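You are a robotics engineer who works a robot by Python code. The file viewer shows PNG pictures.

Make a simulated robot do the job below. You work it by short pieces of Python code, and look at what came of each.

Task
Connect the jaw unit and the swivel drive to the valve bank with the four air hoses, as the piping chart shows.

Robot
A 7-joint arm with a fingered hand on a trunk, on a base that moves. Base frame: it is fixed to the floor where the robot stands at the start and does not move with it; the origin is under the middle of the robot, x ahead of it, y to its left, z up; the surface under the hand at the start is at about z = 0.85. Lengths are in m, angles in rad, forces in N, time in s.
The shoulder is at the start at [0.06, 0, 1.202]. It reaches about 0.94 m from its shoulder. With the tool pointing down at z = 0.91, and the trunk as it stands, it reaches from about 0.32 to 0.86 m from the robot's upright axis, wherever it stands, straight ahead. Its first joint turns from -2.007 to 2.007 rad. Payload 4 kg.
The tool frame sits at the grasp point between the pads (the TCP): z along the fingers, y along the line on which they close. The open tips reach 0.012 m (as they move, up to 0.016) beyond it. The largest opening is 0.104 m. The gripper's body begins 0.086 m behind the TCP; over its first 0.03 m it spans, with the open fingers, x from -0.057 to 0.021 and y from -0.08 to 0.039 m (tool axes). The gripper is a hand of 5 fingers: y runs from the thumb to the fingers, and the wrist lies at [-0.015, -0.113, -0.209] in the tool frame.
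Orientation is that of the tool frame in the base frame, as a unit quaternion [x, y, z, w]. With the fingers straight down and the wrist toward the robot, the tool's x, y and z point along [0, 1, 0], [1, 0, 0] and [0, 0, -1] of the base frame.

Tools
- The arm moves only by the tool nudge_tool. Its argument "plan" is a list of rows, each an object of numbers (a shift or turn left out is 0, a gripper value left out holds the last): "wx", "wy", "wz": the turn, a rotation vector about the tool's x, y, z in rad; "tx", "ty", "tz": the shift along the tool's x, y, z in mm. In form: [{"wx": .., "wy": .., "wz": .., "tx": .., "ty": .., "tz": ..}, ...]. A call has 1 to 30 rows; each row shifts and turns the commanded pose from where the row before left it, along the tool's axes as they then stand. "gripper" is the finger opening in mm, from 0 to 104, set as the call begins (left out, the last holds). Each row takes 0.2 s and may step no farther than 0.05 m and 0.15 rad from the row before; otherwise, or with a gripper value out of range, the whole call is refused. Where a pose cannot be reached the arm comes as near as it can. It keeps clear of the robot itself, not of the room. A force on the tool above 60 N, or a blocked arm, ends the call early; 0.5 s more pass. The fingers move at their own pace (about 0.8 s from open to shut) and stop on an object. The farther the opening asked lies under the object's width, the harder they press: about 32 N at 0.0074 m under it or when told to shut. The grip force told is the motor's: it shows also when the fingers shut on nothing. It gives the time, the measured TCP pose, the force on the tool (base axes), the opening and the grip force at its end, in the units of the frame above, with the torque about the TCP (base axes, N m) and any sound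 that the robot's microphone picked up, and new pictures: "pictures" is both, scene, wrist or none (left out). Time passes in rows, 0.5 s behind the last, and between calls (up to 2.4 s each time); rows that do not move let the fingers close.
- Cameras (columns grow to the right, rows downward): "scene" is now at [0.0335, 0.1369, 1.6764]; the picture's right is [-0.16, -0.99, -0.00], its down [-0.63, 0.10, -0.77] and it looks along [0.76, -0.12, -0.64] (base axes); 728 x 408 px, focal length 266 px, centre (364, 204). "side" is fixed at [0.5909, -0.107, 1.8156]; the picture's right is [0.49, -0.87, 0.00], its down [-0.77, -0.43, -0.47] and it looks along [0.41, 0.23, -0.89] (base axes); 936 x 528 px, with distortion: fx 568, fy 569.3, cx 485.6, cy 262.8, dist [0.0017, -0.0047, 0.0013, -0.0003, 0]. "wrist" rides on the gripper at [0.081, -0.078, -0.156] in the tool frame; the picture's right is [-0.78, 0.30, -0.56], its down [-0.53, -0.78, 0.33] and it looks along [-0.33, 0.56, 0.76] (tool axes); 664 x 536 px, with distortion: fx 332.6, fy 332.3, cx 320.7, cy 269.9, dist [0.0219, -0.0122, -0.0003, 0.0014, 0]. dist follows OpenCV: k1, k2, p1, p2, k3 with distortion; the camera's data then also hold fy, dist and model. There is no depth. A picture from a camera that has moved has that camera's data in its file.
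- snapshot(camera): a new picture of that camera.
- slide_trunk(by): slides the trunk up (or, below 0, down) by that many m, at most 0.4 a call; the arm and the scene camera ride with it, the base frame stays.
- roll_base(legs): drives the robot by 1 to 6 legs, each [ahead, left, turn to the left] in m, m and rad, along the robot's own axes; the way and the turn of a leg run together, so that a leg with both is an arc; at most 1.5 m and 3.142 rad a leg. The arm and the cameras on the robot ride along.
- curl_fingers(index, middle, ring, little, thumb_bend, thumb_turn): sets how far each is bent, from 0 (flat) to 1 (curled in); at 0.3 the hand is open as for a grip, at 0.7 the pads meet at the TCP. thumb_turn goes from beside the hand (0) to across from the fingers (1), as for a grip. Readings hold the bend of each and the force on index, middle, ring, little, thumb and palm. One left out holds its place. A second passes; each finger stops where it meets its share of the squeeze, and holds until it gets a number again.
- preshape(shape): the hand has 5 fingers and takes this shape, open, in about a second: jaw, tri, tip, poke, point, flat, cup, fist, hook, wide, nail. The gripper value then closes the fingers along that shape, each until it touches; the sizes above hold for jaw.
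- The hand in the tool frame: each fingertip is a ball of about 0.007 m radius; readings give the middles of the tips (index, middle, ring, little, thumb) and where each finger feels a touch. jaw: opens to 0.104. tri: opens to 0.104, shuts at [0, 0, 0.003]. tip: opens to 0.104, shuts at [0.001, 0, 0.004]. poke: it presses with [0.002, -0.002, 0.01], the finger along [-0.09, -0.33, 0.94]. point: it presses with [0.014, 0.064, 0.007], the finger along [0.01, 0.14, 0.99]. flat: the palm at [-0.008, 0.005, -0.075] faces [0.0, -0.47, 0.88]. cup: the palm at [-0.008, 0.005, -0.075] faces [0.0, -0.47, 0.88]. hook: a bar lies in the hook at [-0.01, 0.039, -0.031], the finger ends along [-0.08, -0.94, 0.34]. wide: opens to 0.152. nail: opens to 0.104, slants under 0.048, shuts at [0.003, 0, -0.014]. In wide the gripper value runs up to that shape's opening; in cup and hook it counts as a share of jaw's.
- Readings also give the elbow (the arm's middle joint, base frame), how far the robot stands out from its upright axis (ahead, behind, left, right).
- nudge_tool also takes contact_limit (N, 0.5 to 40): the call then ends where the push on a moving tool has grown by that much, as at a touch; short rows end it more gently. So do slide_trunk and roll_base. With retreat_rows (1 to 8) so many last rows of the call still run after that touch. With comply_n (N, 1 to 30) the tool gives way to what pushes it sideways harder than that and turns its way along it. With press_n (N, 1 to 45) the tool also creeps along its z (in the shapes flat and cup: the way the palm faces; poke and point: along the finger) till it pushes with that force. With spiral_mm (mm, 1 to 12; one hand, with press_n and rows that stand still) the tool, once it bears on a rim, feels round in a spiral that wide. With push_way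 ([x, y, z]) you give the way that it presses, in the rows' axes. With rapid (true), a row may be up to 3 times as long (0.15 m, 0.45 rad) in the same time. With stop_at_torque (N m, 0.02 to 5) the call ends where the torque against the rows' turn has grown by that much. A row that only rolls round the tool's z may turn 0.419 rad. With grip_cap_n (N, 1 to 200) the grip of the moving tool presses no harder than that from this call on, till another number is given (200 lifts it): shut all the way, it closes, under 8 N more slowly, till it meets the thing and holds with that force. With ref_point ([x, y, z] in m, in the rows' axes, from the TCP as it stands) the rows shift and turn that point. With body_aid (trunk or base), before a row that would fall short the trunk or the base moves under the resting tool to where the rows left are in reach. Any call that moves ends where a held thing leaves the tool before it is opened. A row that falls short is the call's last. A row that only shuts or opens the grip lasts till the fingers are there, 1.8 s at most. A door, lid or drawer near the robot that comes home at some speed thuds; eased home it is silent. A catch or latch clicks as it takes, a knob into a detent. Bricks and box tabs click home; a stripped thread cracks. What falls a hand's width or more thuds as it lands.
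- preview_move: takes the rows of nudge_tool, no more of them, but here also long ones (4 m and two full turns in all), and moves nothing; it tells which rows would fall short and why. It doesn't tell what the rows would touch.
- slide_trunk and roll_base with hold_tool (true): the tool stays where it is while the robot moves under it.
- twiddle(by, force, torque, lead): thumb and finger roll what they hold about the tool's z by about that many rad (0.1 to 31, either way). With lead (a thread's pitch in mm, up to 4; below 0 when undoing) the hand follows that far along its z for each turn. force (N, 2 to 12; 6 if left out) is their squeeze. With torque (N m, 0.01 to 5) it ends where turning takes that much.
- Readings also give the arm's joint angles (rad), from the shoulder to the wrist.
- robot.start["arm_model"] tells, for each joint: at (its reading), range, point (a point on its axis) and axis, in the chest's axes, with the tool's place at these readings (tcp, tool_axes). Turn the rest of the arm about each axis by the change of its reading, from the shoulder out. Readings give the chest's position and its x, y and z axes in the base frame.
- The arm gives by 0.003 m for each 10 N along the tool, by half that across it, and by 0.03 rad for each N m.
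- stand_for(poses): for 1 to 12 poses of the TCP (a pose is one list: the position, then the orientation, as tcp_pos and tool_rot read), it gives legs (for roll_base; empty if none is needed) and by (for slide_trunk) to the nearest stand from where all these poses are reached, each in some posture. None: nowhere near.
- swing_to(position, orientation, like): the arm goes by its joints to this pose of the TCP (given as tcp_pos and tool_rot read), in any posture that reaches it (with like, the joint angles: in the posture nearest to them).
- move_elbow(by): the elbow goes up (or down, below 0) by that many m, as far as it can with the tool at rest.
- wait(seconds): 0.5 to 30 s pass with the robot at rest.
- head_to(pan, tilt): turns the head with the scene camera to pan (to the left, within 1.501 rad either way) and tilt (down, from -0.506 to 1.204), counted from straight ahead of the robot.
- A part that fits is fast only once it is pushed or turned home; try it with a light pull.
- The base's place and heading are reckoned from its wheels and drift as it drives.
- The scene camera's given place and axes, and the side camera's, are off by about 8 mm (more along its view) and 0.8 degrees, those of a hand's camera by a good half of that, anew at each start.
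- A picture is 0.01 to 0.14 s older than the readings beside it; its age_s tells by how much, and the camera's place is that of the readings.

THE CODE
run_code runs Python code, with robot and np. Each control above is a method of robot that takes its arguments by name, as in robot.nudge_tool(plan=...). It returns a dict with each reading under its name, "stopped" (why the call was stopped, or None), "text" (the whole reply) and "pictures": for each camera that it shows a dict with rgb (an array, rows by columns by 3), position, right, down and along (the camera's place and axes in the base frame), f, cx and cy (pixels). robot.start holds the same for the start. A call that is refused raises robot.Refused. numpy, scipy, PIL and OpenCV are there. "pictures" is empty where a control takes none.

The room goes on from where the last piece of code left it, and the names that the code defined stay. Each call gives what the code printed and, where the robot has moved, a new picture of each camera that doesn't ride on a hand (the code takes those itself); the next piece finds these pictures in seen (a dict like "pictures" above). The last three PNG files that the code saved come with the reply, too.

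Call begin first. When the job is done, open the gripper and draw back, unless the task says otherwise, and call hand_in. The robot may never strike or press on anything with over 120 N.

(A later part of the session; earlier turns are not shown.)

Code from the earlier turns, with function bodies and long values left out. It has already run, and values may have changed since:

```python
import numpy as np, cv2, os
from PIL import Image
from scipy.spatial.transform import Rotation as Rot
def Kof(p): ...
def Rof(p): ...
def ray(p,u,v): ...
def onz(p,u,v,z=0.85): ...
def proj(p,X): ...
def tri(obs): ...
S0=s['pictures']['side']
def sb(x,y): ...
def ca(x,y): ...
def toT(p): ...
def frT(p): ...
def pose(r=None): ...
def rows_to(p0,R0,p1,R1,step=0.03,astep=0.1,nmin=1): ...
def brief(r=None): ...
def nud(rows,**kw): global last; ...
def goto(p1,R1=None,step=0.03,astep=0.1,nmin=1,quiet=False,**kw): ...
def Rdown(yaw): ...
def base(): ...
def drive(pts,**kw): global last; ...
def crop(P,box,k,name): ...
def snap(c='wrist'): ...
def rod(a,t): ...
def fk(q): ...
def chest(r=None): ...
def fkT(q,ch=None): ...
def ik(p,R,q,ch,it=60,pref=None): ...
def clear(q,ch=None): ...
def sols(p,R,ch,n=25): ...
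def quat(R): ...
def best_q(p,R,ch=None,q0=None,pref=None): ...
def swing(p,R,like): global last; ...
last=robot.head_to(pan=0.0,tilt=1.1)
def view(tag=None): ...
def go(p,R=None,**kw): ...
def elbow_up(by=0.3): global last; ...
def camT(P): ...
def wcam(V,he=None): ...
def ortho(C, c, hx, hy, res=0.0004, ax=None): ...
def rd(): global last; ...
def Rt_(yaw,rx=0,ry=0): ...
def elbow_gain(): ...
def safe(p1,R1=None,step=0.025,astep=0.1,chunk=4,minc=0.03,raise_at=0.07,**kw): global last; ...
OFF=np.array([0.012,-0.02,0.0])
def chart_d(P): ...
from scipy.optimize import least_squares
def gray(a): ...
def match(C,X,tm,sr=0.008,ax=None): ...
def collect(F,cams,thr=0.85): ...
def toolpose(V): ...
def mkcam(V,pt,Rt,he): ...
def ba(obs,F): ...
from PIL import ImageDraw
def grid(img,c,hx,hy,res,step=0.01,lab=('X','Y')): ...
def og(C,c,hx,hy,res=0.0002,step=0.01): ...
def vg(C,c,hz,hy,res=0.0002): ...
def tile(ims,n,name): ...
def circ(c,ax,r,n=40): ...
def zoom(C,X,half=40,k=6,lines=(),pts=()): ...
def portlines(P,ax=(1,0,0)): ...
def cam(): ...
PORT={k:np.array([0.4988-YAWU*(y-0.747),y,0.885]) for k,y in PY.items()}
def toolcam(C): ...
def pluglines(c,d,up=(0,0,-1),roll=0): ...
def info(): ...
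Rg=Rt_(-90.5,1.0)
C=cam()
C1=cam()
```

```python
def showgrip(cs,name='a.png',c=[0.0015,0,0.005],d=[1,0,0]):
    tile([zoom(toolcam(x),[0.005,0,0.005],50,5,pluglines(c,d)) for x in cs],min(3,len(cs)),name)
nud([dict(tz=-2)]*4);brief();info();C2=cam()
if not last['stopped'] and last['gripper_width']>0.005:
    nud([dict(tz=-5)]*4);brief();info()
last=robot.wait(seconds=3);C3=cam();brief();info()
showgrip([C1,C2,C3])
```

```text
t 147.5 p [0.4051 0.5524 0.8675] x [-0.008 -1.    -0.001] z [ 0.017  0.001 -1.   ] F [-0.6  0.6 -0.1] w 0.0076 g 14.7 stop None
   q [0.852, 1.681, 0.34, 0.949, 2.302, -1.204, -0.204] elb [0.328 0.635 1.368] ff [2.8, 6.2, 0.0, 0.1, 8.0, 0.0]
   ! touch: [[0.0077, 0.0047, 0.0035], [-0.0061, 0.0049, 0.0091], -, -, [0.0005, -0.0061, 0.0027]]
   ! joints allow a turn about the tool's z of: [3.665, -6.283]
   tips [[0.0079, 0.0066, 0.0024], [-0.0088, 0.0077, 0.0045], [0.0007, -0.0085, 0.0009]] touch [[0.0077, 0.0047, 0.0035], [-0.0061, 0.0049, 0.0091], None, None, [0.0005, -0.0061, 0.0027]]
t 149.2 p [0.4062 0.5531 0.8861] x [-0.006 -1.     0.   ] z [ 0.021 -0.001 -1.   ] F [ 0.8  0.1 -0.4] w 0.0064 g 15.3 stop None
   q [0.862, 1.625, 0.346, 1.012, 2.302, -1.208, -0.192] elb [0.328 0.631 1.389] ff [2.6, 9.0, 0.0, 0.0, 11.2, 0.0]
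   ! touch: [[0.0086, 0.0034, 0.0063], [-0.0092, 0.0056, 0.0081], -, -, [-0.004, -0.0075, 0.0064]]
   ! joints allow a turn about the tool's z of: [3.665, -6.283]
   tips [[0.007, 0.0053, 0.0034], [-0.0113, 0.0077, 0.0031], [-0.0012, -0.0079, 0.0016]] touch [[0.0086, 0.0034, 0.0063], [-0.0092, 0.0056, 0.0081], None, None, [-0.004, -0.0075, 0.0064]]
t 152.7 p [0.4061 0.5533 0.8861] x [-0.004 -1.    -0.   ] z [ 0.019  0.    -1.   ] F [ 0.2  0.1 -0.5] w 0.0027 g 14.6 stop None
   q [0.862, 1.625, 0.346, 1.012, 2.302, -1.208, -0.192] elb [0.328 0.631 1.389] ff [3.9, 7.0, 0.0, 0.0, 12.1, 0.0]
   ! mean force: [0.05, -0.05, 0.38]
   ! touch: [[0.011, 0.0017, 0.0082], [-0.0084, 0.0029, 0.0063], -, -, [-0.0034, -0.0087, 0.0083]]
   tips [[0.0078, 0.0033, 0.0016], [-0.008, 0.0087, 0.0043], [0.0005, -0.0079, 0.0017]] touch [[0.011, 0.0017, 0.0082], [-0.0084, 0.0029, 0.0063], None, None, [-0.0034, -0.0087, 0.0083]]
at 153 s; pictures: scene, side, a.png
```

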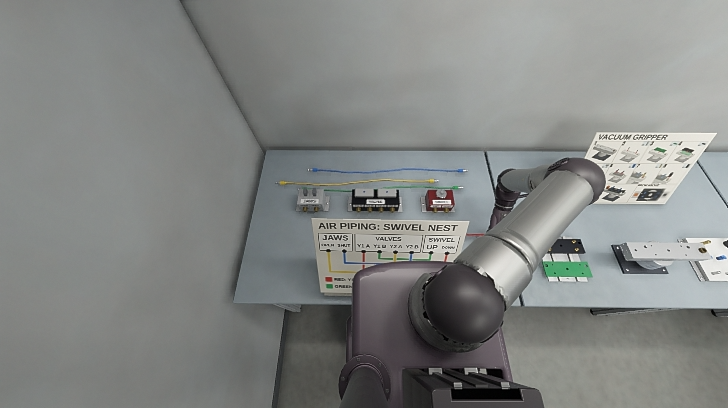

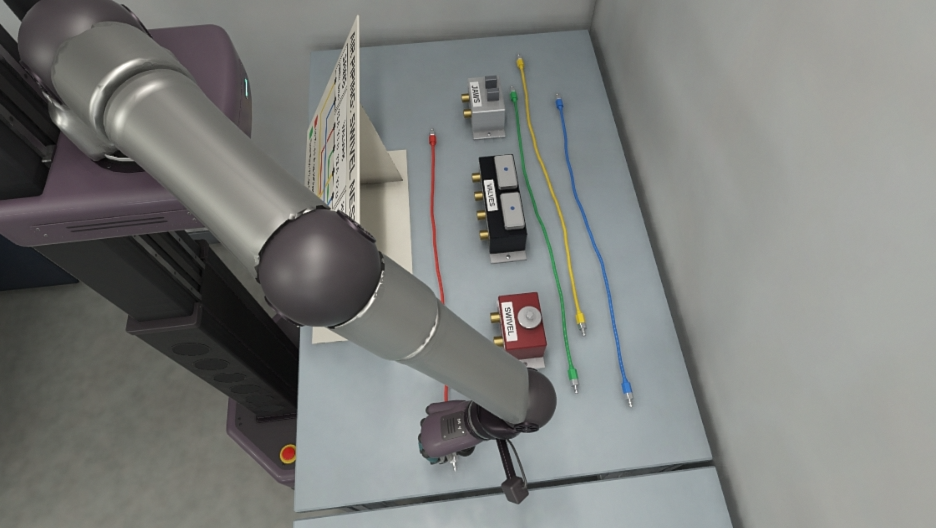

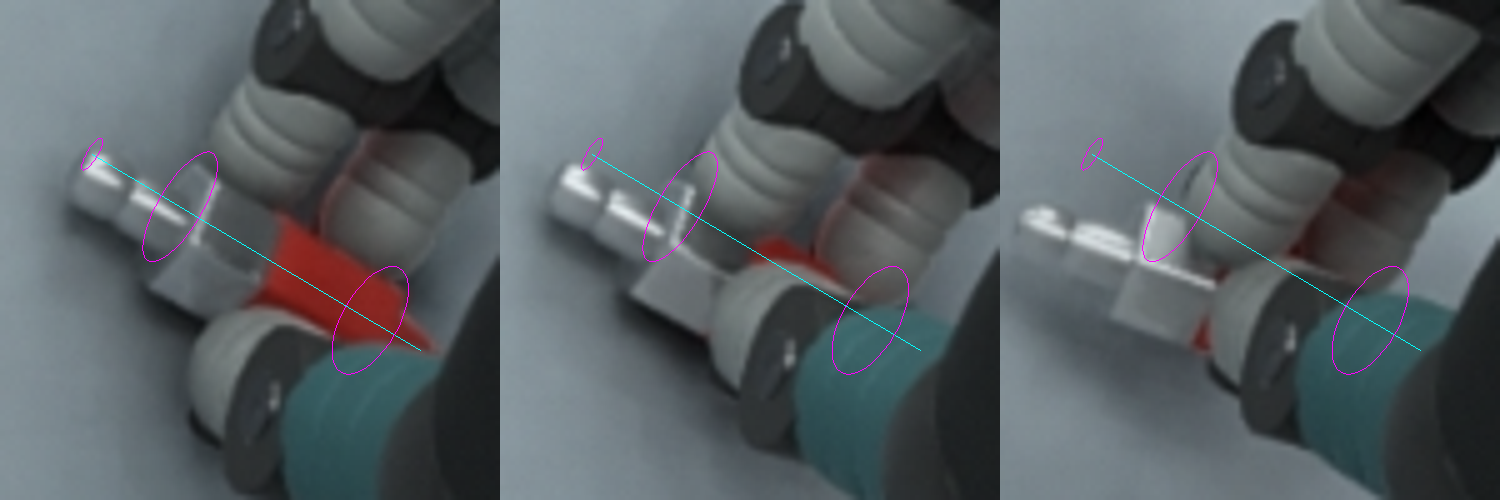

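```python
nud([dict(tz=2)]*12,contact_limit=2);brief()
nud([{},{},dict(tz=-5),dict(tz=-10)],gripper=24,grip_cap_n=200)
goto([0.41,0.56,0.91],Rdown(-90),quiet=True)
last=robot.preshape(shape='nail')
nud([{}]*4,gripper=26);brief();info()
C=cam();tile([og(C,[0.405,0.555,0.8565],0.04,0.05)],1,'b.png');print(C['tool'][0])
crop(C,(230,200,430,420),4,'a.png')
```

```text
t 155.0 p [0.4033 0.5538 0.873 ] x [-0.004 -1.     0.002] z [ 0.018 -0.002 -1.   ] F [-0.  -1.1  0.5] w 0.0029 g 14.8 stop stopped in row 9: the force on the tool changed by as much as was asked; the commanded pose now lies on the row's line, as far along as the tool got
   q [0.859, 1.663, 0.346, 0.974, 2.295, -1.206, -0.197] elb [0.327 0.633 1.375] ff [4.5, 7.1, 0.0, 0.0, 12.2, 0.0]
   ! touch: [[0.0087, 0.0022, 0.0074], [-0.0101, 0.0038, 0.0064], -, -, [-0.0052, -0.0076, 0.0084]]
   ! joints allow a turn about the tool's z of: [3.665, -6.283]
   ! stopped in row 9: the force on the tool changed by as much as was asked; the commanded pose now lies on the row's line, as far along as the tool got
t 160.9 p [0.41   0.5608 0.9092] x [ 0.    -1.     0.006] z [ 0.    -0.006 -1.   ] F [-0.3 -0.1 -0.9] w 0.026 g 0.1 stop None
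   q [0.852, 1.571, 0.356, 1.066, 2.297, -1.237, -0.166] elb [0.328 0.634 1.409] ff [0.0, 0.0, 0.0, 0.0, 0.0, 0.1]
   ! mean force: [-0.09, -0.06, 0.03]
   ! joints allow a turn about the tool's z of: [3.491, -6.283]
   tips [[0.0022, 0.0199, -0.0138], [-0.0097, -0.0036, -0.0471], [0.0015, -0.0208, -0.0147]] touch None
[0.4106 0.5609 0.9095]
at 161 s; pictures: scene, side, b.png, a.png
```

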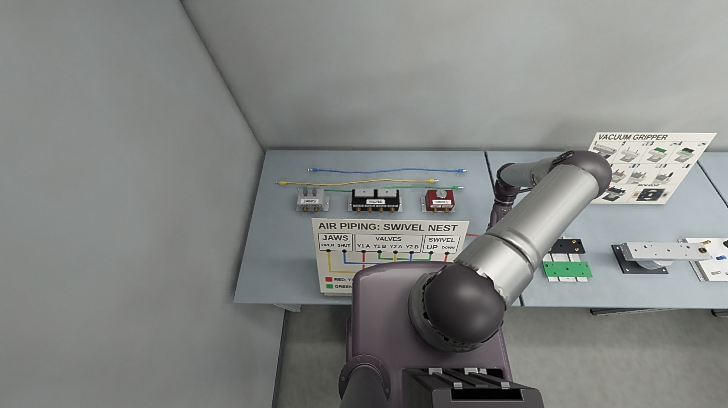

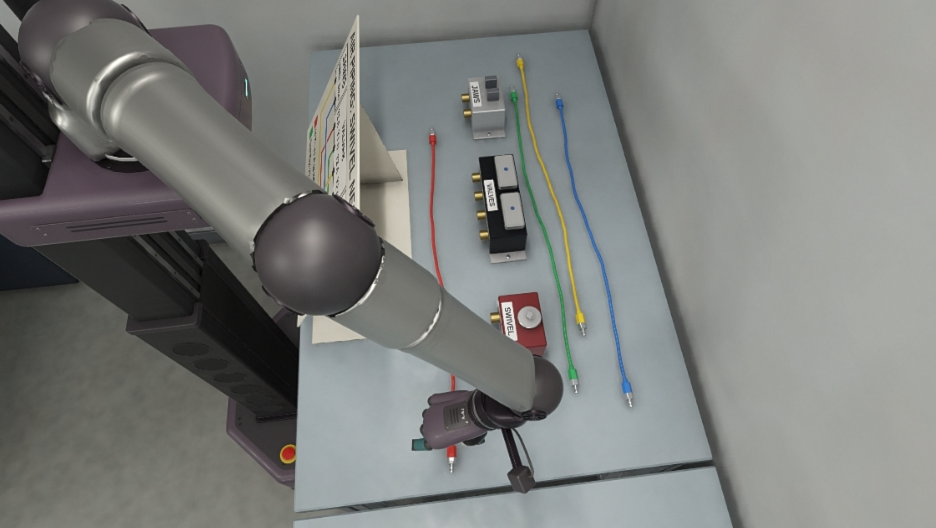

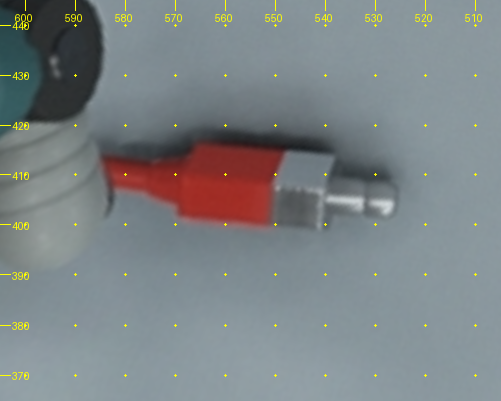

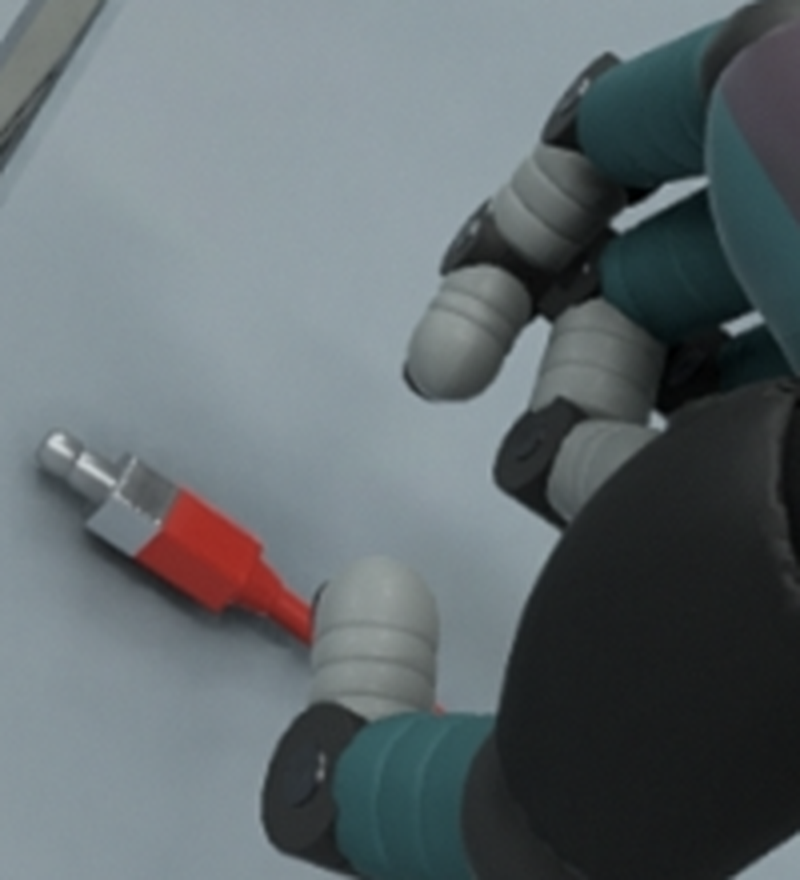

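```python
Rg=Rt_(-96)
goto([0.4082,0.5565,0.850],Rg,step=0.012)
nud([{}]*8,press_n=3);brief();info()
nud([{}]*6,press_n=3,gripper=0,grip_cap_n=5);brief();info()
C1=cam()
nud([dict(tz=-4),dict(tz=-8),dict(tz=-8)]);brief();info();C2=cam()
last=robot.wait(seconds=2);C3=cam();brief();info()
def showgrip(cs,name='a.png',c=[0.0015,0,0.005],d=[1,0,0]):
    tile([zoom(toolcam(x),np.array(c)+[0.004,0,0],50,5,pluglines(c,d)) for x in cs],min(3,len(cs)),name)
showgrip([C1,C2,C3],c=[0.003,0,-0.013])
```

```text
t 162.9 p [0.4074 0.5571 0.8502] x [-0.104 -0.995 -0.006] z [ 0.002  0.006 -1.   ] F [0.1 0.3 0.7] w 0.026 g 0.1 stop None
   q [0.852, 1.759, 0.374, 0.827, 2.332, -1.272, -0.178] elb [0.328 0.642 1.343] ff [0.1, 0.0, 0.0, 0.0, 0.0, 0.0]
   ! joints allow a turn about the tool's z of: [3.491, -6.283]
t 165.1 p [0.4078 0.5579 0.8434] x [-0.104 -0.995 -0.006] z [ 0.002  0.006 -1.   ] F [-0.8 -0.4  3.7] w 0.0268 g 0.0 stop None
   q [0.845, 1.785, 0.375, 0.794, 2.328, -1.276, -0.183] elb [0.326 0.642 1.332] ff [2.3, 0.0, 0.0, 0.0, 0.5, 0.0]
   ! mean force: [-0.05, 0.02, 0.75]
   ! touch: [[0.0069, 0.0151, -0.0073], -, -, -, [0.0019, -0.0205, -0.0071]]
   ! joints allow a turn about the tool's z of: [3.491, -6.283]
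   tips [[0.0023, 0.0205, -0.0144], [-0.0097, -0.0036, -0.0471], [0.0015, -0.0208, -0.0147]] touch [[0.0069, 0.0151, -0.0073], None, None, None, [0.0019, -0.0205, -0.0071]]
t 166.9 p [0.4078 0.5581 0.8432] x [-0.104 -0.995 -0.006] z [ 0.002  0.006 -1.   ] F [ 0.8 -0.4  2.5] w 0.012 g 4.7 stop None
   q [0.846, 1.784, 0.375, 0.798, 2.328, -1.274, -0.183] elb [0.326 0.641 1.333] ff [5.6, 0.0, 0.1, 0.0, 4.8, 0.0]
   ! mean force: [0.01, 0.65, 2.43]
   ! touch: [[0.0043, 0.0091, -0.0141], -, -, -, [0.003, -0.0096, -0.0136]]
   ! joints allow a turn about the tool's z of: [3.491, -6.283]
   tips [[0.0029, 0.0125, -0.0148], [-0.0089, -0.0033, -0.0552], [0.0026, -0.014, -0.0149]] touch [[0.0043, 0.0091, -0.0141], None, None, None, [0.003, -0.0096, -0.0136]]
t 168.5 p [0.4072 0.5582 0.8632] x [-0.104 -0.995 -0.007] z [ 0.005  0.007 -1.   ] F [0.2 0.8 0.1] w 0.0115 g 5.2 stop None
   q [0.86, 1.724, 0.379, 0.873, 2.325, -1.271, -0.166] elb [0.322 0.634 1.353] ff [4.1, 0.0, 0.0, 0.0, 3.7, 0.1]
   ! touch: [[0.004, 0.0068, -0.0152], -, -, -, [0.0024, -0.0085, -0.0133]]
   ! joints allow a turn about the tool's z of: [3.491, -6.283]
   tips [[0.0029, 0.0125, -0.0148], [-0.009, -0.0034, -0.0569], [0.0026, -0.014, -0.0149]] touch [[0.004, 0.0068, -0.0152], None, None, None, [0.0024, -0.0085, -0.0133]]
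t 171.5 p [0.4072 0.5575 0.8634] x [-0.104 -0.995 -0.007] z [ 0.005  0.007 -1.   ] F [ 0.4  0.7 -0.4] w 0.0115 g 5.3 stop None
   q [0.862, 1.724, 0.379, 0.871, 2.327, -1.272, -0.168] elb [0.322 0.634 1.353] ff [4.0, 0.0, 0.0, 0.0, 3.7, 0.0]
   ! mean force: [0.38, 0.19, -0.3]
   ! touch: [[0.0037, 0.0073, -0.0155], -, -, -, [0.0029, -0.0094, -0.0134]]
   tips [[0.0029, 0.0125, -0.0148], [-0.009, -0.0034, -0.0569], [0.0026, -0.014, -0.0149]] touch [[0.0037, 0.0073, -0.0155], None, None, None, [0.0029, -0.0094, -0.0134]]
at 172 s; pictures: scene, side, a.png
```

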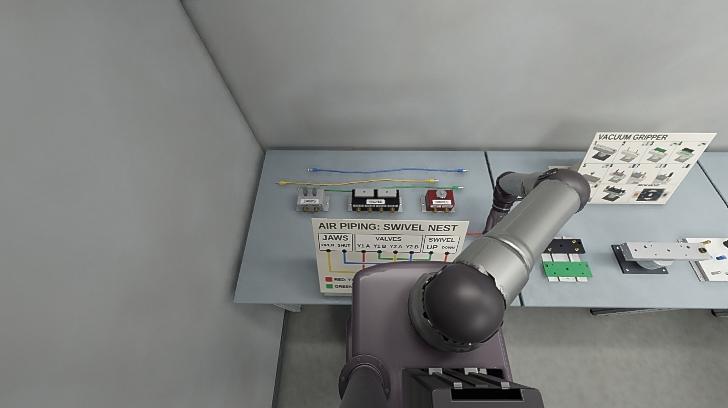

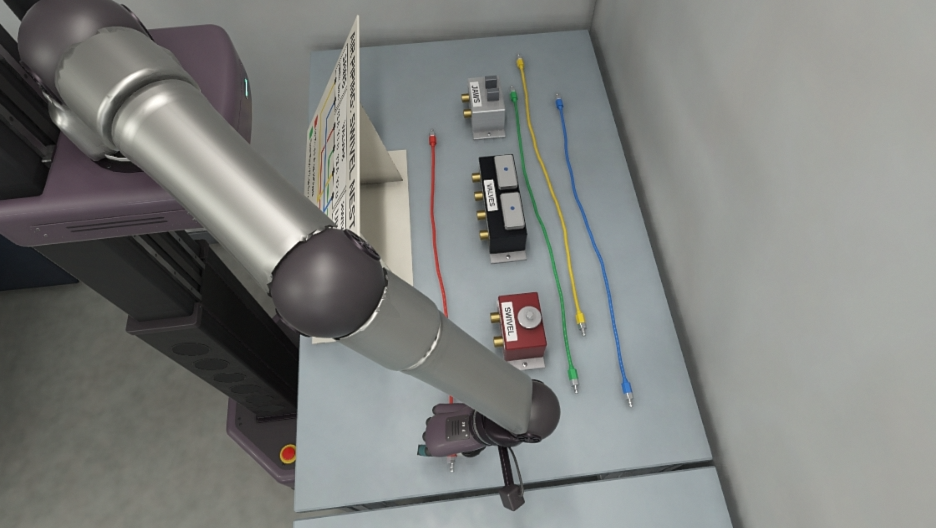

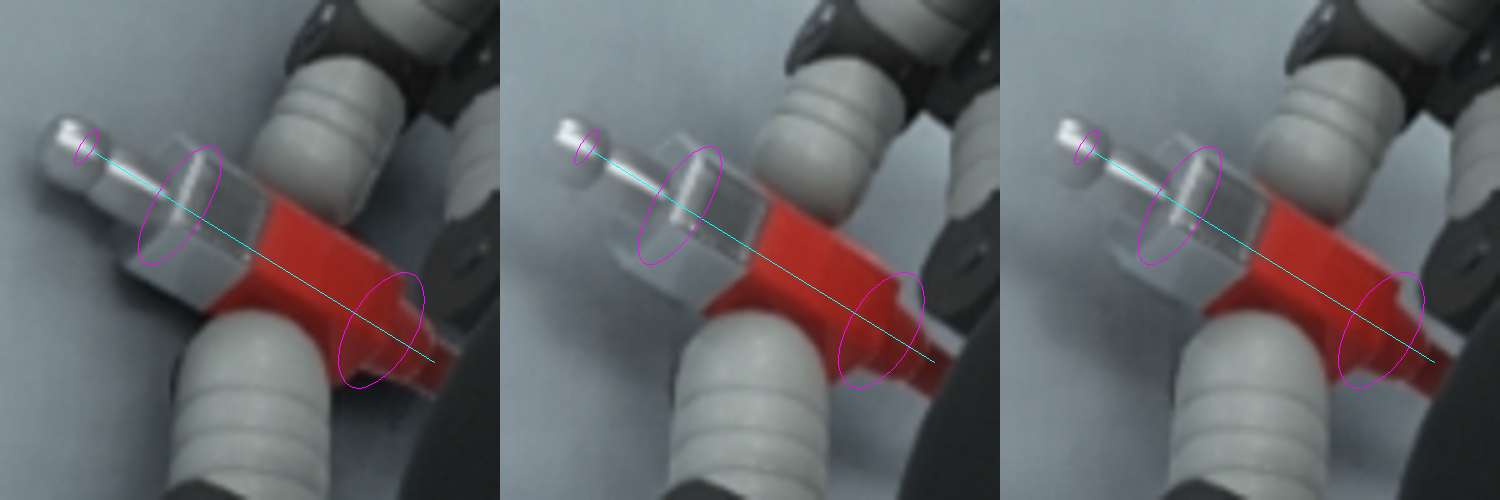

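```python
cs=[]
for f in (10,15,22):
    nud([{}]*5,gripper=0,grip_cap_n=f);last=robot.wait(seconds=1);cs.append(cam());brief();info()
    if last['gripper_width']<0.008:break
showgrip(cs,c=[0.005,-0.001,-0.0135])
```

```text
t 174.1 p [0.4071 0.5556 0.8619] x [-0.104 -0.995 -0.007] z [ 0.005  0.007 -1.   ] F [0.5 0.3 0.5] w 0.0092 g 9.9 stop None
   q [0.862, 1.724, 0.379, 0.871, 2.327, -1.272, -0.168] elb [0.322 0.634 1.353] ff [8.3, 0.0, 0.0, 0.0, 8.2, 0.0]
   ! mean force: [-0.01, -0.13, -0.34]
   ! touch: [[0.0028, 0.0049, -0.0148], -, -, -, [0.0016, -0.009, -0.0128]]
   tips [[0.0031, 0.01, -0.0142], [-0.0089, -0.0031, -0.0589], [0.002, -0.0127, -0.015]] touch [[0.0028, 0.0049, -0.0148], None, None, None, [0.0016, -0.009, -0.0128]]
t 176.7 p [0.4071 0.5556 0.8619] x [-0.104 -0.995 -0.007] z [ 0.005  0.007 -1.   ] F [-0.1  0.3  0.1] w 0.008 g 14.5 stop None
   q [0.862, 1.724, 0.379, 0.871, 2.327, -1.272, -0.168] elb [0.322 0.634 1.353] ff [12.9, 0.0, 0.0, 0.1, 13.0, 0.1]
   ! mean force: [0.03, -0.15, 0.09]
   ! touch: [[0.0031, 0.0062, -0.0135], -, -, -, [0.0031, -0.0089, -0.0129]]
   tips [[0.0032, 0.0098, -0.0134], [-0.0089, -0.0031, -0.0589], [0.0025, -0.0138, -0.0151]] touch [[0.0031, 0.0062, -0.0135], None, None, None, [0.0031, -0.0089, -0.0129]]
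t 179.3 p [0.4071 0.5557 0.8619] x [-0.104 -0.995 -0.007] z [ 0.005  0.007 -1.   ] F [ 0.1 -0.5 -0.7] w 0.0078 g 21.9 stop None
   q [0.862, 1.724, 0.379, 0.871, 2.327, -1.272, -0.168] elb [0.322 0.634 1.353] ff [18.6, 0.0, 0.0, 0.1, 18.5, 0.1]
   ! mean force: [-0.2, 0.11, -0.1]
   ! touch: [[0.0038, 0.0063, -0.0146], -, -, -, [0.0029, -0.0077, -0.0138]]
   tips [[0.0037, 0.0098, -0.0139], [-0.0089, -0.0031, -0.0589], [0.0027, -0.0128, -0.0145]] touch [[0.0038, 0.0063, -0.0146], None, None, None, [0.0029, -0.0077, -0.0138]]
at 179 s; pictures: scene, side, a.png
```

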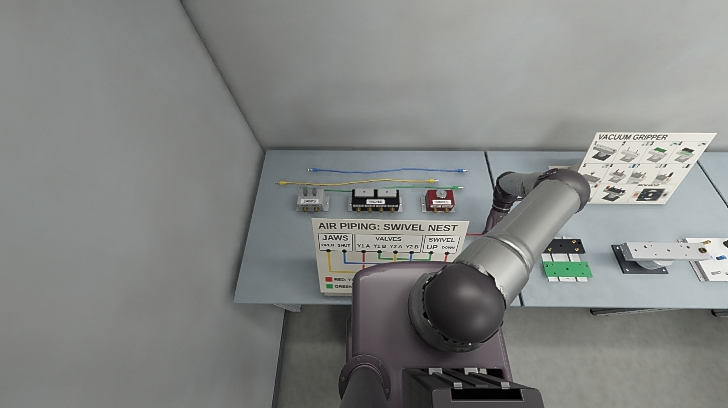

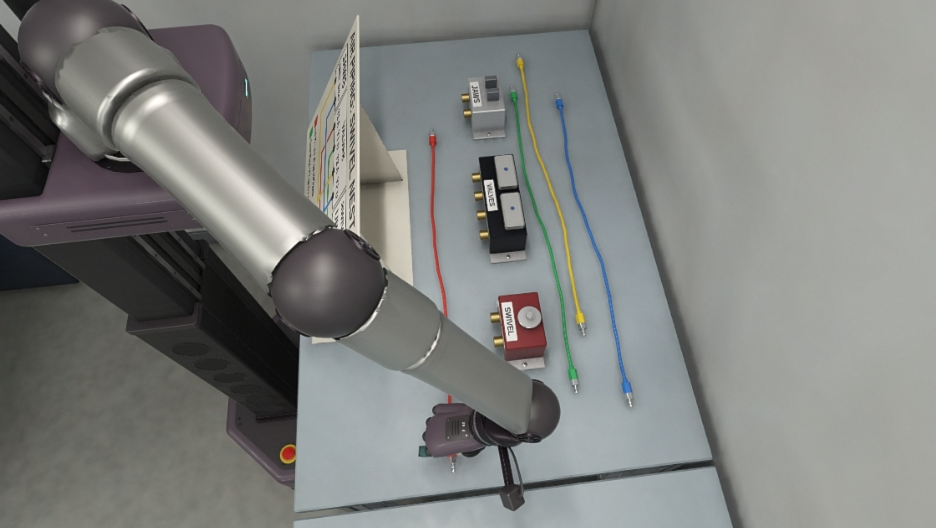

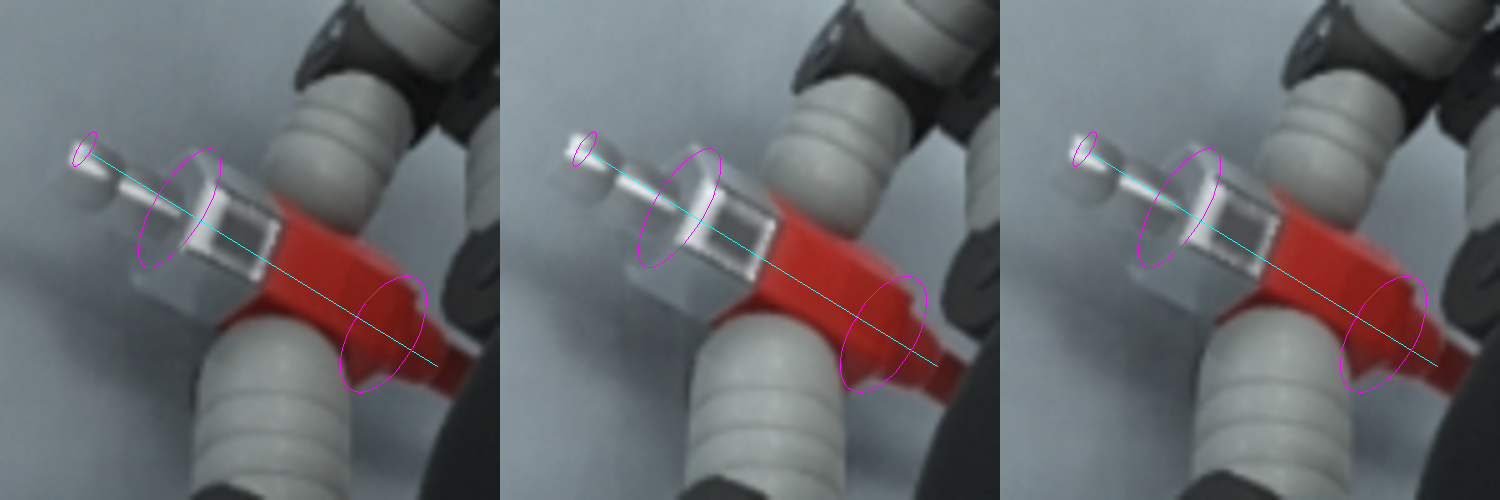

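```python
safe([0.425,0.61,0.8715],Rdown(-50),step=0.015,astep=0.08,chunk=6)
safe([0.445,0.7238,0.8715],Rdown(-0.6),step=0.015,astep=0.08,chunk=6)
C=cam();info()
showgrip([C],c=[0.005,-0.001,-0.0135])
Image.fromarray(C['rgb']).save('b.png')
SD=snap('side');crop(SD,(400,270,560,400),7,'c.png')
```

```text
t 182.6 p [0.4257 0.6097 0.8701] x [ 0.639 -0.769 -0.005] z [-0.008 -0.    -1.   ] F [-0.2 -0.1 -0.1] w 0.0077 g 21.8 stop None
   q [0.656, 1.588, 0.255, 1.283, 1.937, -0.972, -0.258] elb [0.376 0.684 1.405] ff [18.7, 0.0, 0.0, 0.0, 18.6, 0.0]
   ! touch: [[0.0035, 0.0063, -0.0139], -, -, -, [0.0034, -0.0083, -0.0136]]
   ! joints allow a turn about the tool's z of: [4.189, -6.283]
   clear [(0.121, 0.255), (0.1, 0.243)]
t 186.1 p [0.443  0.7262 0.8712] x [ 1.    -0.015 -0.002] z [-0.002 -0.001 -1.   ] F [-1.1 -0.1  0.3] w 0.0077 g 22.4 stop None
   q [0.293, 1.524, 0.113, 1.667, 1.283, -0.77, 0.024] elb [0.435 0.796 1.43 ] ff [19.1, 0.1, 0.0, 0.0, 19.0, 0.0]
   ! touch: [[0.0031, 0.0049, -0.0137], -, -, -, [0.0049, -0.0077, -0.0135]]
   ! joints allow a turn about the tool's z of: [4.712, -6.283]
   clear [(0.074, 0.241), (0.057, 0.261)]
   tips [[0.0037, 0.0098, -0.0139], [-0.0089, -0.0031, -0.0589], [0.0048, -0.0131, -0.0141]] touch [[0.0023, 0.0054, -0.0144], None, None, None, [0.005, -0.0083, -0.0137]]
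at 187 s; pictures: scene, side, a.png, b.png, c.png
```

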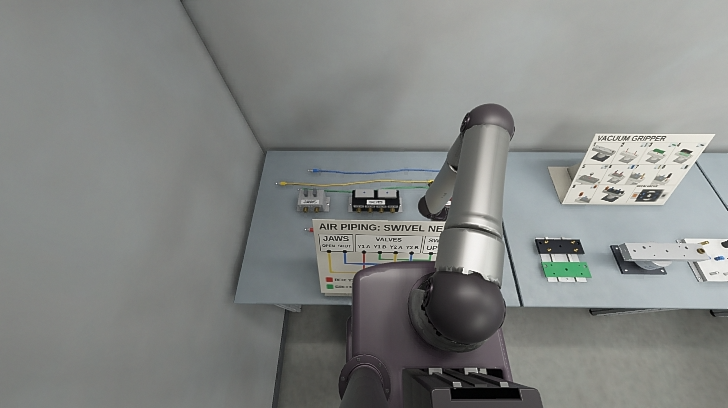

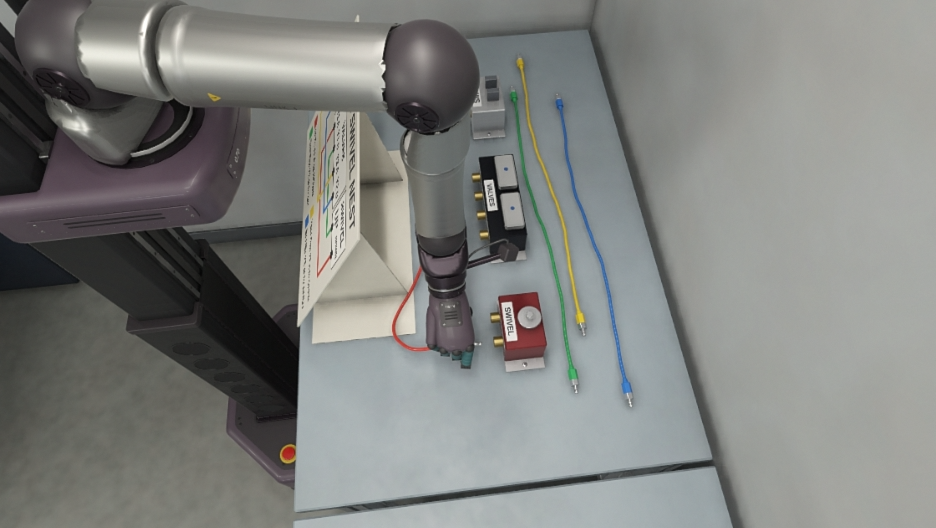

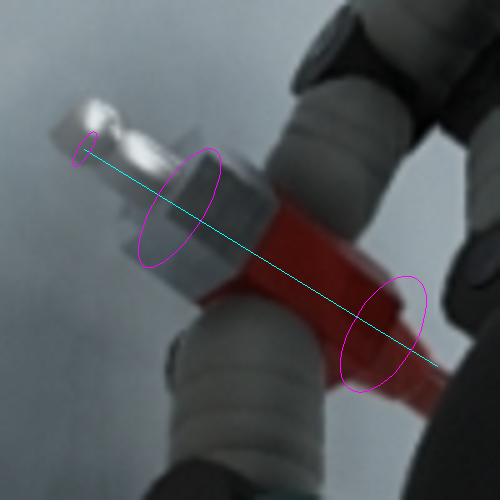

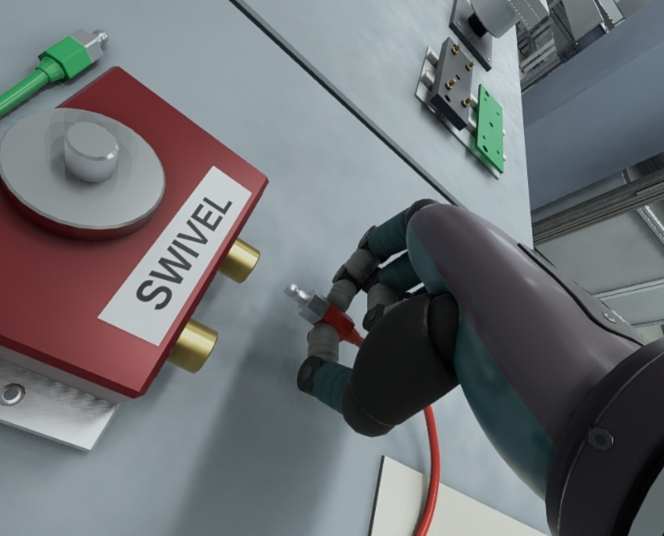

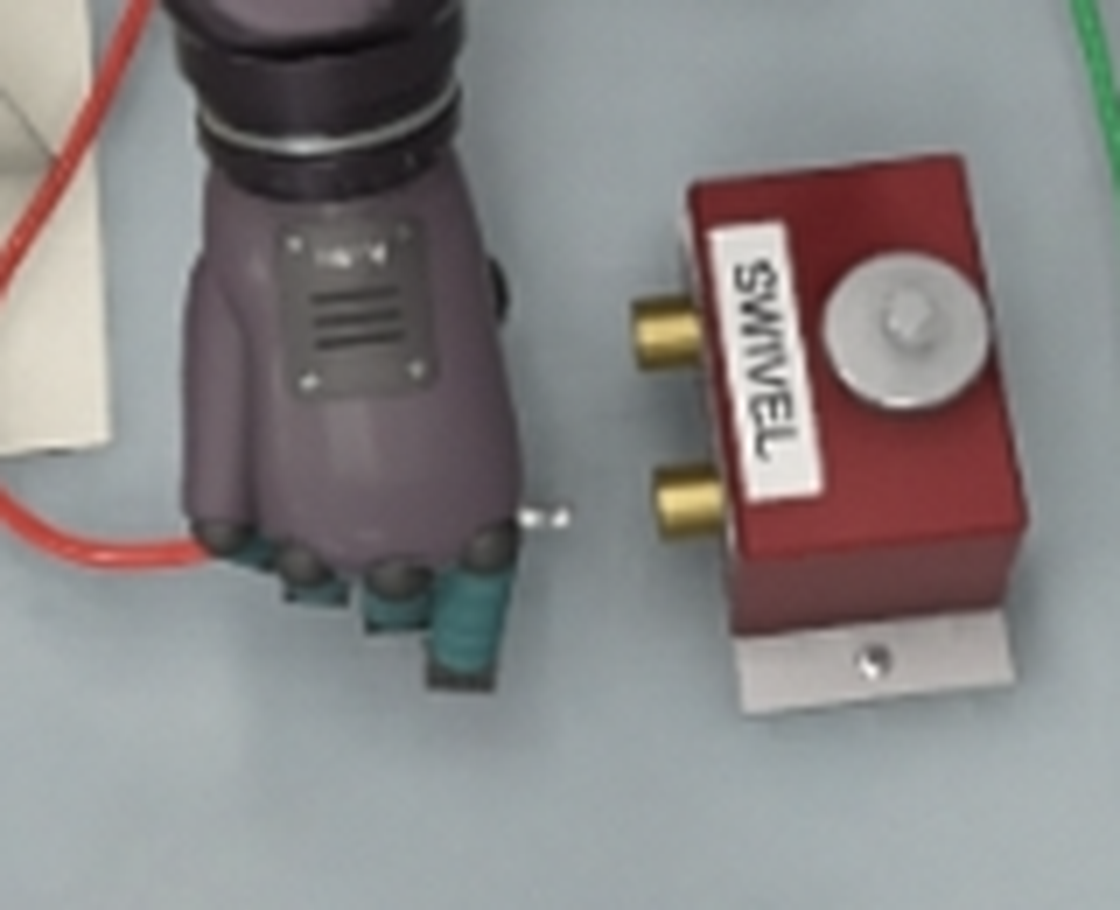

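```python
# side camera in the map frame
SC=camT(S0)
Xs=np.array([[0.5656,1.0515,0.9336],[0.565,0.9614,0.9334],[0.5509,0.9021,0.8565]]+[PORT[k] for k in ('OPEN','SHUT','Y1A','Y1B','Y2A','Y2B','UP','DOWN')])
us=np.array([sb(565,423),sb(581.5,520),sb(570,642)]+[sb(*x) for x in [(454,244),(459,283),(480,443),(486,490),(493,538),(500,587),(527,794),(535,854)]])
def sidecam(x,rgb=None):
    Q=dict(SC);Rc=Rof(SC)@Rot.from_rotvec(x[3:]).as_matrix();Q['position']=SC['position']+OFF+x[:3];Q['right'],Q['down'],Q['along']=Rc.T
    if rgb is not None:Q['rgb']=rgb
    return Q
sol=least_squares(lambda x:np.r_[(proj(sidecam(x),Xs)-us).ravel()/0.4,x[:3]/0.012,x[3:]/0.02],np.zeros(6));XS=sol.x
print(XS,(proj(sidecam(XS),Xs)-us).round(1).T)
from scipy.optimize import minimize
def plugframe(x):
    # x: centre(3), yaw, pitch, roll (rad) in the frame given
    return np.array(x[:3]),Rot.from_euler('ZYX',x[3:6]).as_matrix()
RH=0.0075
def hexring(s,r=RH): t=np.arange(6)*np.pi/3;return np.c_[np.full(6,s),r*np.cos(t),r*np.sin(t)]
def ring(s,r,n=16): t=np.arange(n)*2*np.pi/n;return np.c_[np.full(n,s),r*np.cos(t),r*np.sin(t)]
PARTS=np.vstack([hexring(-0.014),hexring(0.004),hexring(0.014),ring(0.014,0.0034),ring(0.0245,0.0034),ring(0.026,0.0024),ring(-0.014,0.005),ring(-0.022,0.0034)])
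def plugpolys(C,x):
    c,R=plugframe(x);uv=proj(C,c+PARTS@R.T);eye=(C['position']-c)@R
    A,B,D=uv[:6],uv[6:12],uv[12:18];nip=uv[18:66];boot=uv[66:]
    P=[('boot',cv2.convexHull(boot.astype(np.float32))[:,0])]
    for i in range(6):
        j=(i+1)%6;n=np.array([0,np.cos((i+.5)*np.pi/3),np.sin((i+.5)*np.pi/3)])
        if eye@n>0.0065: P+=[('c%d'%i,np.array([A[i],A[j],B[j],B[i]])),('m%d'%i,np.array([B[i],B[j],D[j],D[i]]))]
    nh=('nip',cv2.convexHull(nip.astype(np.float32))[:,0])
    if eye[0]>0.014: P+=[('front',D),nh]
    else: P=[nh]+P[1:]+([('back',A)] if eye[0]<-0.014 else [])+P[:1]
    return P
def drawplug(C,x,half=45,k=9,gain=True,extra=()):
    c,R=plugframe(x);u,v=np.round(proj(C,c+R[:,0]*0.006)[0]).astype(int)
    a=np.array(Image.fromarray(C['rgb']).crop((u-half,v-half,u+half,v+half)).resize((2*half*k,2*half*k),Image.BICUBIC)).astype(float)
    if gain: a=np.clip(a/np.percentile(a,97),0,1)**0.8*255
    raw=a.astype(np.uint8);im=Image.fromarray(raw);d=ImageDraw.Draw(im)
    for n,p in plugpolys(C,x):
        q=(p-[u-half,v-half]+0.5)*k;d.line([tuple(t) for t in np.vstack([q,q[:1]])],fill=(0,255,255))
    for L,col in extra: d.line([tuple(t) for t in (proj(C,L)-[u-half,v-half]+0.5)*k],fill=col)
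    return raw,np.array(im),(u-half,v-half)
x0=np.array([0.0055,-0.001,-0.0137,np.radians(8),0,np.radians(30)])
raw,ov,o=drawplug(toolcam(C),x0);print(o);tile([raw,ov],2,'a.png')
```

```text
[-0.0134  0.0041  0.0069 -0.0068  0.0135  0.0041] [[-0.1  0.  -0.  -0.   0.1  0.2  0.2 -0.  -0.2 -0.1 -0.1]
 [-0.5 -0.  -0.5  0.   0.2  0.2 -0.   0.   0.4  0.   0.1]]
(np.int64(276), np.int64(266))
at 187 s; pictures: a.png
```

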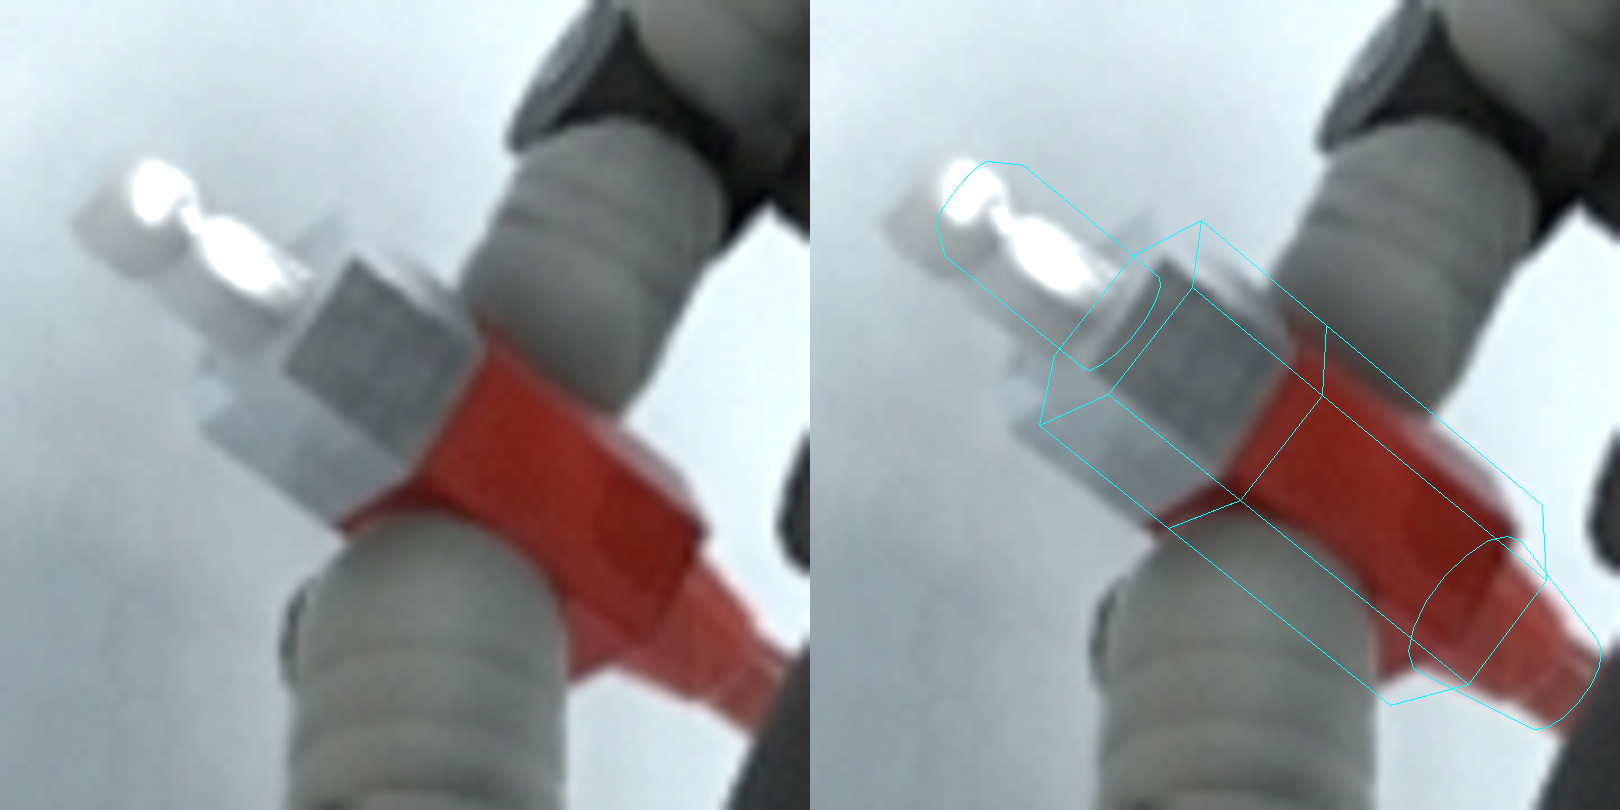

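```python
from scipy.ndimage import gaussian_filter,map_coordinates
def fastproj(C,X):
    c=(X-C['position'])@C['_R'];x=c[:,0]/c[:,2];y=c[:,1]/c[:,2];k1,k2,p1,p2,_=C['dist'];r2=x*x+y*y;f=1+k1*r2+k2*r2*r2
    return np.c_[(x*f+2*p1*x*y+p2*(r2+2*x*x))*C['f']+C['cx'],(y*f+p1*(r2+2*y*y)+2*p2*x*y)*C['fy']+C['cy']]
GEO=dict(r=0.0075,a=-0.014,b=0.004,d=0.014,t=0.026,rn=0.0035)
def plugedges(eye,G=GEO):
    A,B,D=hexring(G['a'],G['r']),hexring(G['b'],G['r']),hexring(G['d'],G['r']);E=[]
    vis=[eye@np.array([0,np.cos((i+.5)*np.pi/3),np.sin((i+.5)*np.pi/3)])>0.012 for i in range(6)]
    for i in range(6):
        j=(i+1)%6
        if vis[i]: E+=[(A[i],A[j],4,1),(B[i],B[j],5,1.5),(D[i],D[j],4,1)]
        if vis[i] or vis[i-1]:
            sil=not(vis[i] and vis[i-1]);E+=[(A[i],B[i],8,1 if sil else .5),(B[i],D[i],5,1)]
    e=eye*[0,1,1];e/=np.linalg.norm(e);n=np.cross(e,[1,0,0])
    for sg in(1,-1):
        E+=[(np.array([G['d']+0.003,0,0])+sg*G['rn']*n,np.array([G['t']-0.001,0,0])+sg*G['rn']*n,6,1.5)]
    sg=-1 if eye[0]>G['t'] else 1
    E+=[(np.array([G['t'],0,0])+0.002*n+sg*0.002*e,np.array([G['t'],0,0])-0.002*n+sg*0.002*e,4,1.5)]
    return E
def fitplug(C,x0,prior=None,occ=None,G=GEO,starts=8,seed=0):
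    C=dict(C);C['_R']=Rof(C);L=np.log(C['rgb'].astype(float)+12)
    rg=np.random.default_rng(seed);sc=np.array([.001,.001,.001,.05,.05,.1])
    grads={s_:[(gaussian_filter(L[...,k],s_,order=(0,1))*s_,gaussian_filter(L[...,k],s_,order=(1,0))*s_) for k in range(3)] for s_ in (1.6,0.7)}
    grads={s_:np.dstack([g for p in v for g in p]).astype(np.float32) for s_,v in grads.items()}
    def samples(x):
        c,R=plugframe(x);E=plugedges((C['position']-c)@R,G);P=[];T=[];Wt=[]
        for a,b,n,w in E:
            t=(np.arange(n)+.5)/n;P.append(a+t[:,None]*(b-a));T.append(np.tile((b-a)/np.linalg.norm(b-a)*1e-4,(n,1)));Wt.append(np.full(n,w))
        P,T,Wt=np.vstack(P),np.vstack(T),np.concatenate(Wt)
        if occ is not None: k=~occ(fastproj(C,c+P@R.T));P,T,Wt=P[k],T[k],Wt[k]
        return P,T,Wt
    def cost(x,S,s_):
        P,T,Wt=S;c,R=plugframe(x);uv=fastproj(C,c+P@R.T);t=fastproj(C,c+(P+T)@R.T)-uv;t/=np.linalg.norm(t,axis=1)[:,None]+1e-9
        g=grads[s_];u0=np.clip(np.floor(uv).astype(int),0,[g.shape[1]-2,g.shape[0]-2]);f=uv-u0;fx,fy=f[:,:1],f[:,1:];i,j=u0[:,1],u0[:,0]
        v=(g[i,j]*(1-fx)+g[i,j+1]*fx)*(1-fy)+(g[i+1,j]*(1-fx)+g[i+1,j+1]*fx)*fy
        gn=np.linalg.norm(-v[:,0::2]*t[:,1:]+v[:,1::2]*t[:,:1],axis=1);gt=np.linalg.norm(v[:,0::2]*t[:,:1]+v[:,1::2]*t[:,1:],axis=1)
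        sco=np.log1p(gn/0.04)-0.5*np.log1p(gt/0.04)
        return -(Wt*sco).sum()/Wt.sum()*100+(0 if prior is None else prior(x))
    out=[]
    for s_i in range(starts):
        x=x0+(rg.normal(size=6)*sc*[1.5,.5,.5,1.5,1.5,1.5] if s_i else 0)
        for s_,st in((1.6,1.0),(0.7,0.4)):
            S=samples(x);r=minimize(lambda z:cost(x+z*sc,S,s_),np.zeros(6),method='Nelder-Mead',options=dict(initial_simplex=np.vstack([np.zeros(6),np.eye(6)*st]),xatol=.02,fatol=.02,maxfev=500));x=x+r.x*sc
        out.append((r.fun,x))
    out.sort(key=lambda a:a[0]);return out
def gripfit(C,x0=None,n=8):
    T=toolcam(C);ft=np.array(last['fingertips']);mid=(ft[0]+ft[4])/2+[0,0.0,0.0003]
    th=proj(T,ft[4])[0];kn=proj(T,ft[4]+[0,-0.02,-0.012])[0]
    def occ(uv):
        d=kn-th;t=np.clip((uv-th)@d/(d@d),0,1);return (np.linalg.norm(uv-th-t[:,None]*d,axis=1)<17.5)|(uv[:,0]+0.45*(uv[:,1]-345)>361)
    def prior(x):
        c,R=plugframe(x);e=(mid-c)@R;return 0.5*((e[1]**2+e[2]**2)/0.0008**2)
    if x0 is None:x0=np.r_[mid+[0.002,0,0],0,0,np.radians(30)]
    out=fitplug(T,x0,prior,occ,starts=n)
    for f,x in out[:4]:
        c,R=plugframe(x);print('  fit %.1f'%f,(c*1000).round(1),np.degrees(x[3:]).round(1),'tip',((c+R[:,0]*GEO['t'])*1000).round(1))
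    return out[0][1]
xg=gripfit(C,x0,12)
raw,ov,o=drawplug(toolcam(C),xg)
def plugworld(C,x):
    pt,Rt=C['tool'];c,R=plugframe(x);return pt+Rt@c,Rt@R
cw,Rw=plugworld(C,xg);print('tip',cw+Rw[:,0]*0.026,'dir',Rw[:,0],'port',PORT['DOWN'])
def sideview(k,cw,Rw,half=27,kk=15):
    Sx=sidecam(XS,snap('side')['rgb'])
    return zoom(Sx,PORT[k]-[0.01,0,0],half,kk,portlines(PORT[k])+[(np.array([cw,cw+Rw[:,0]*0.026]),(0,255,0)),(np.array([PORT[k]-[0.03,0,0],PORT[k]]),(255,255,0))])
tile([ov,sideview('DOWN',cw,Rw)],2,'a.png')
```

```text
fit -128.9 [  8.2  -1.6 -13.9] [ 5.   1.3 43.5] tip [ 34.1   0.6 -14.5]
  fit -128.9 [  8.2  -1.6 -13.9] [ 4.9  1.2 43.1] tip [ 34.1   0.6 -14.4]
  fit -122.7 [  8.3  -1.5 -13.9] [ 4.8  1.1 43.1] tip [ 34.2   0.7 -14.4]
  fit -122.6 [  8.3  -1.5 -14. ] [ 4.7  1.2 43.2] tip [ 34.2   0.6 -14.5]
tip [0.4767 0.7246 0.8883] dir [ 0.9947 -0.1007  0.0223] port [0.4986 0.7248 0.885 ]
at 187 s; pictures: a.png
```

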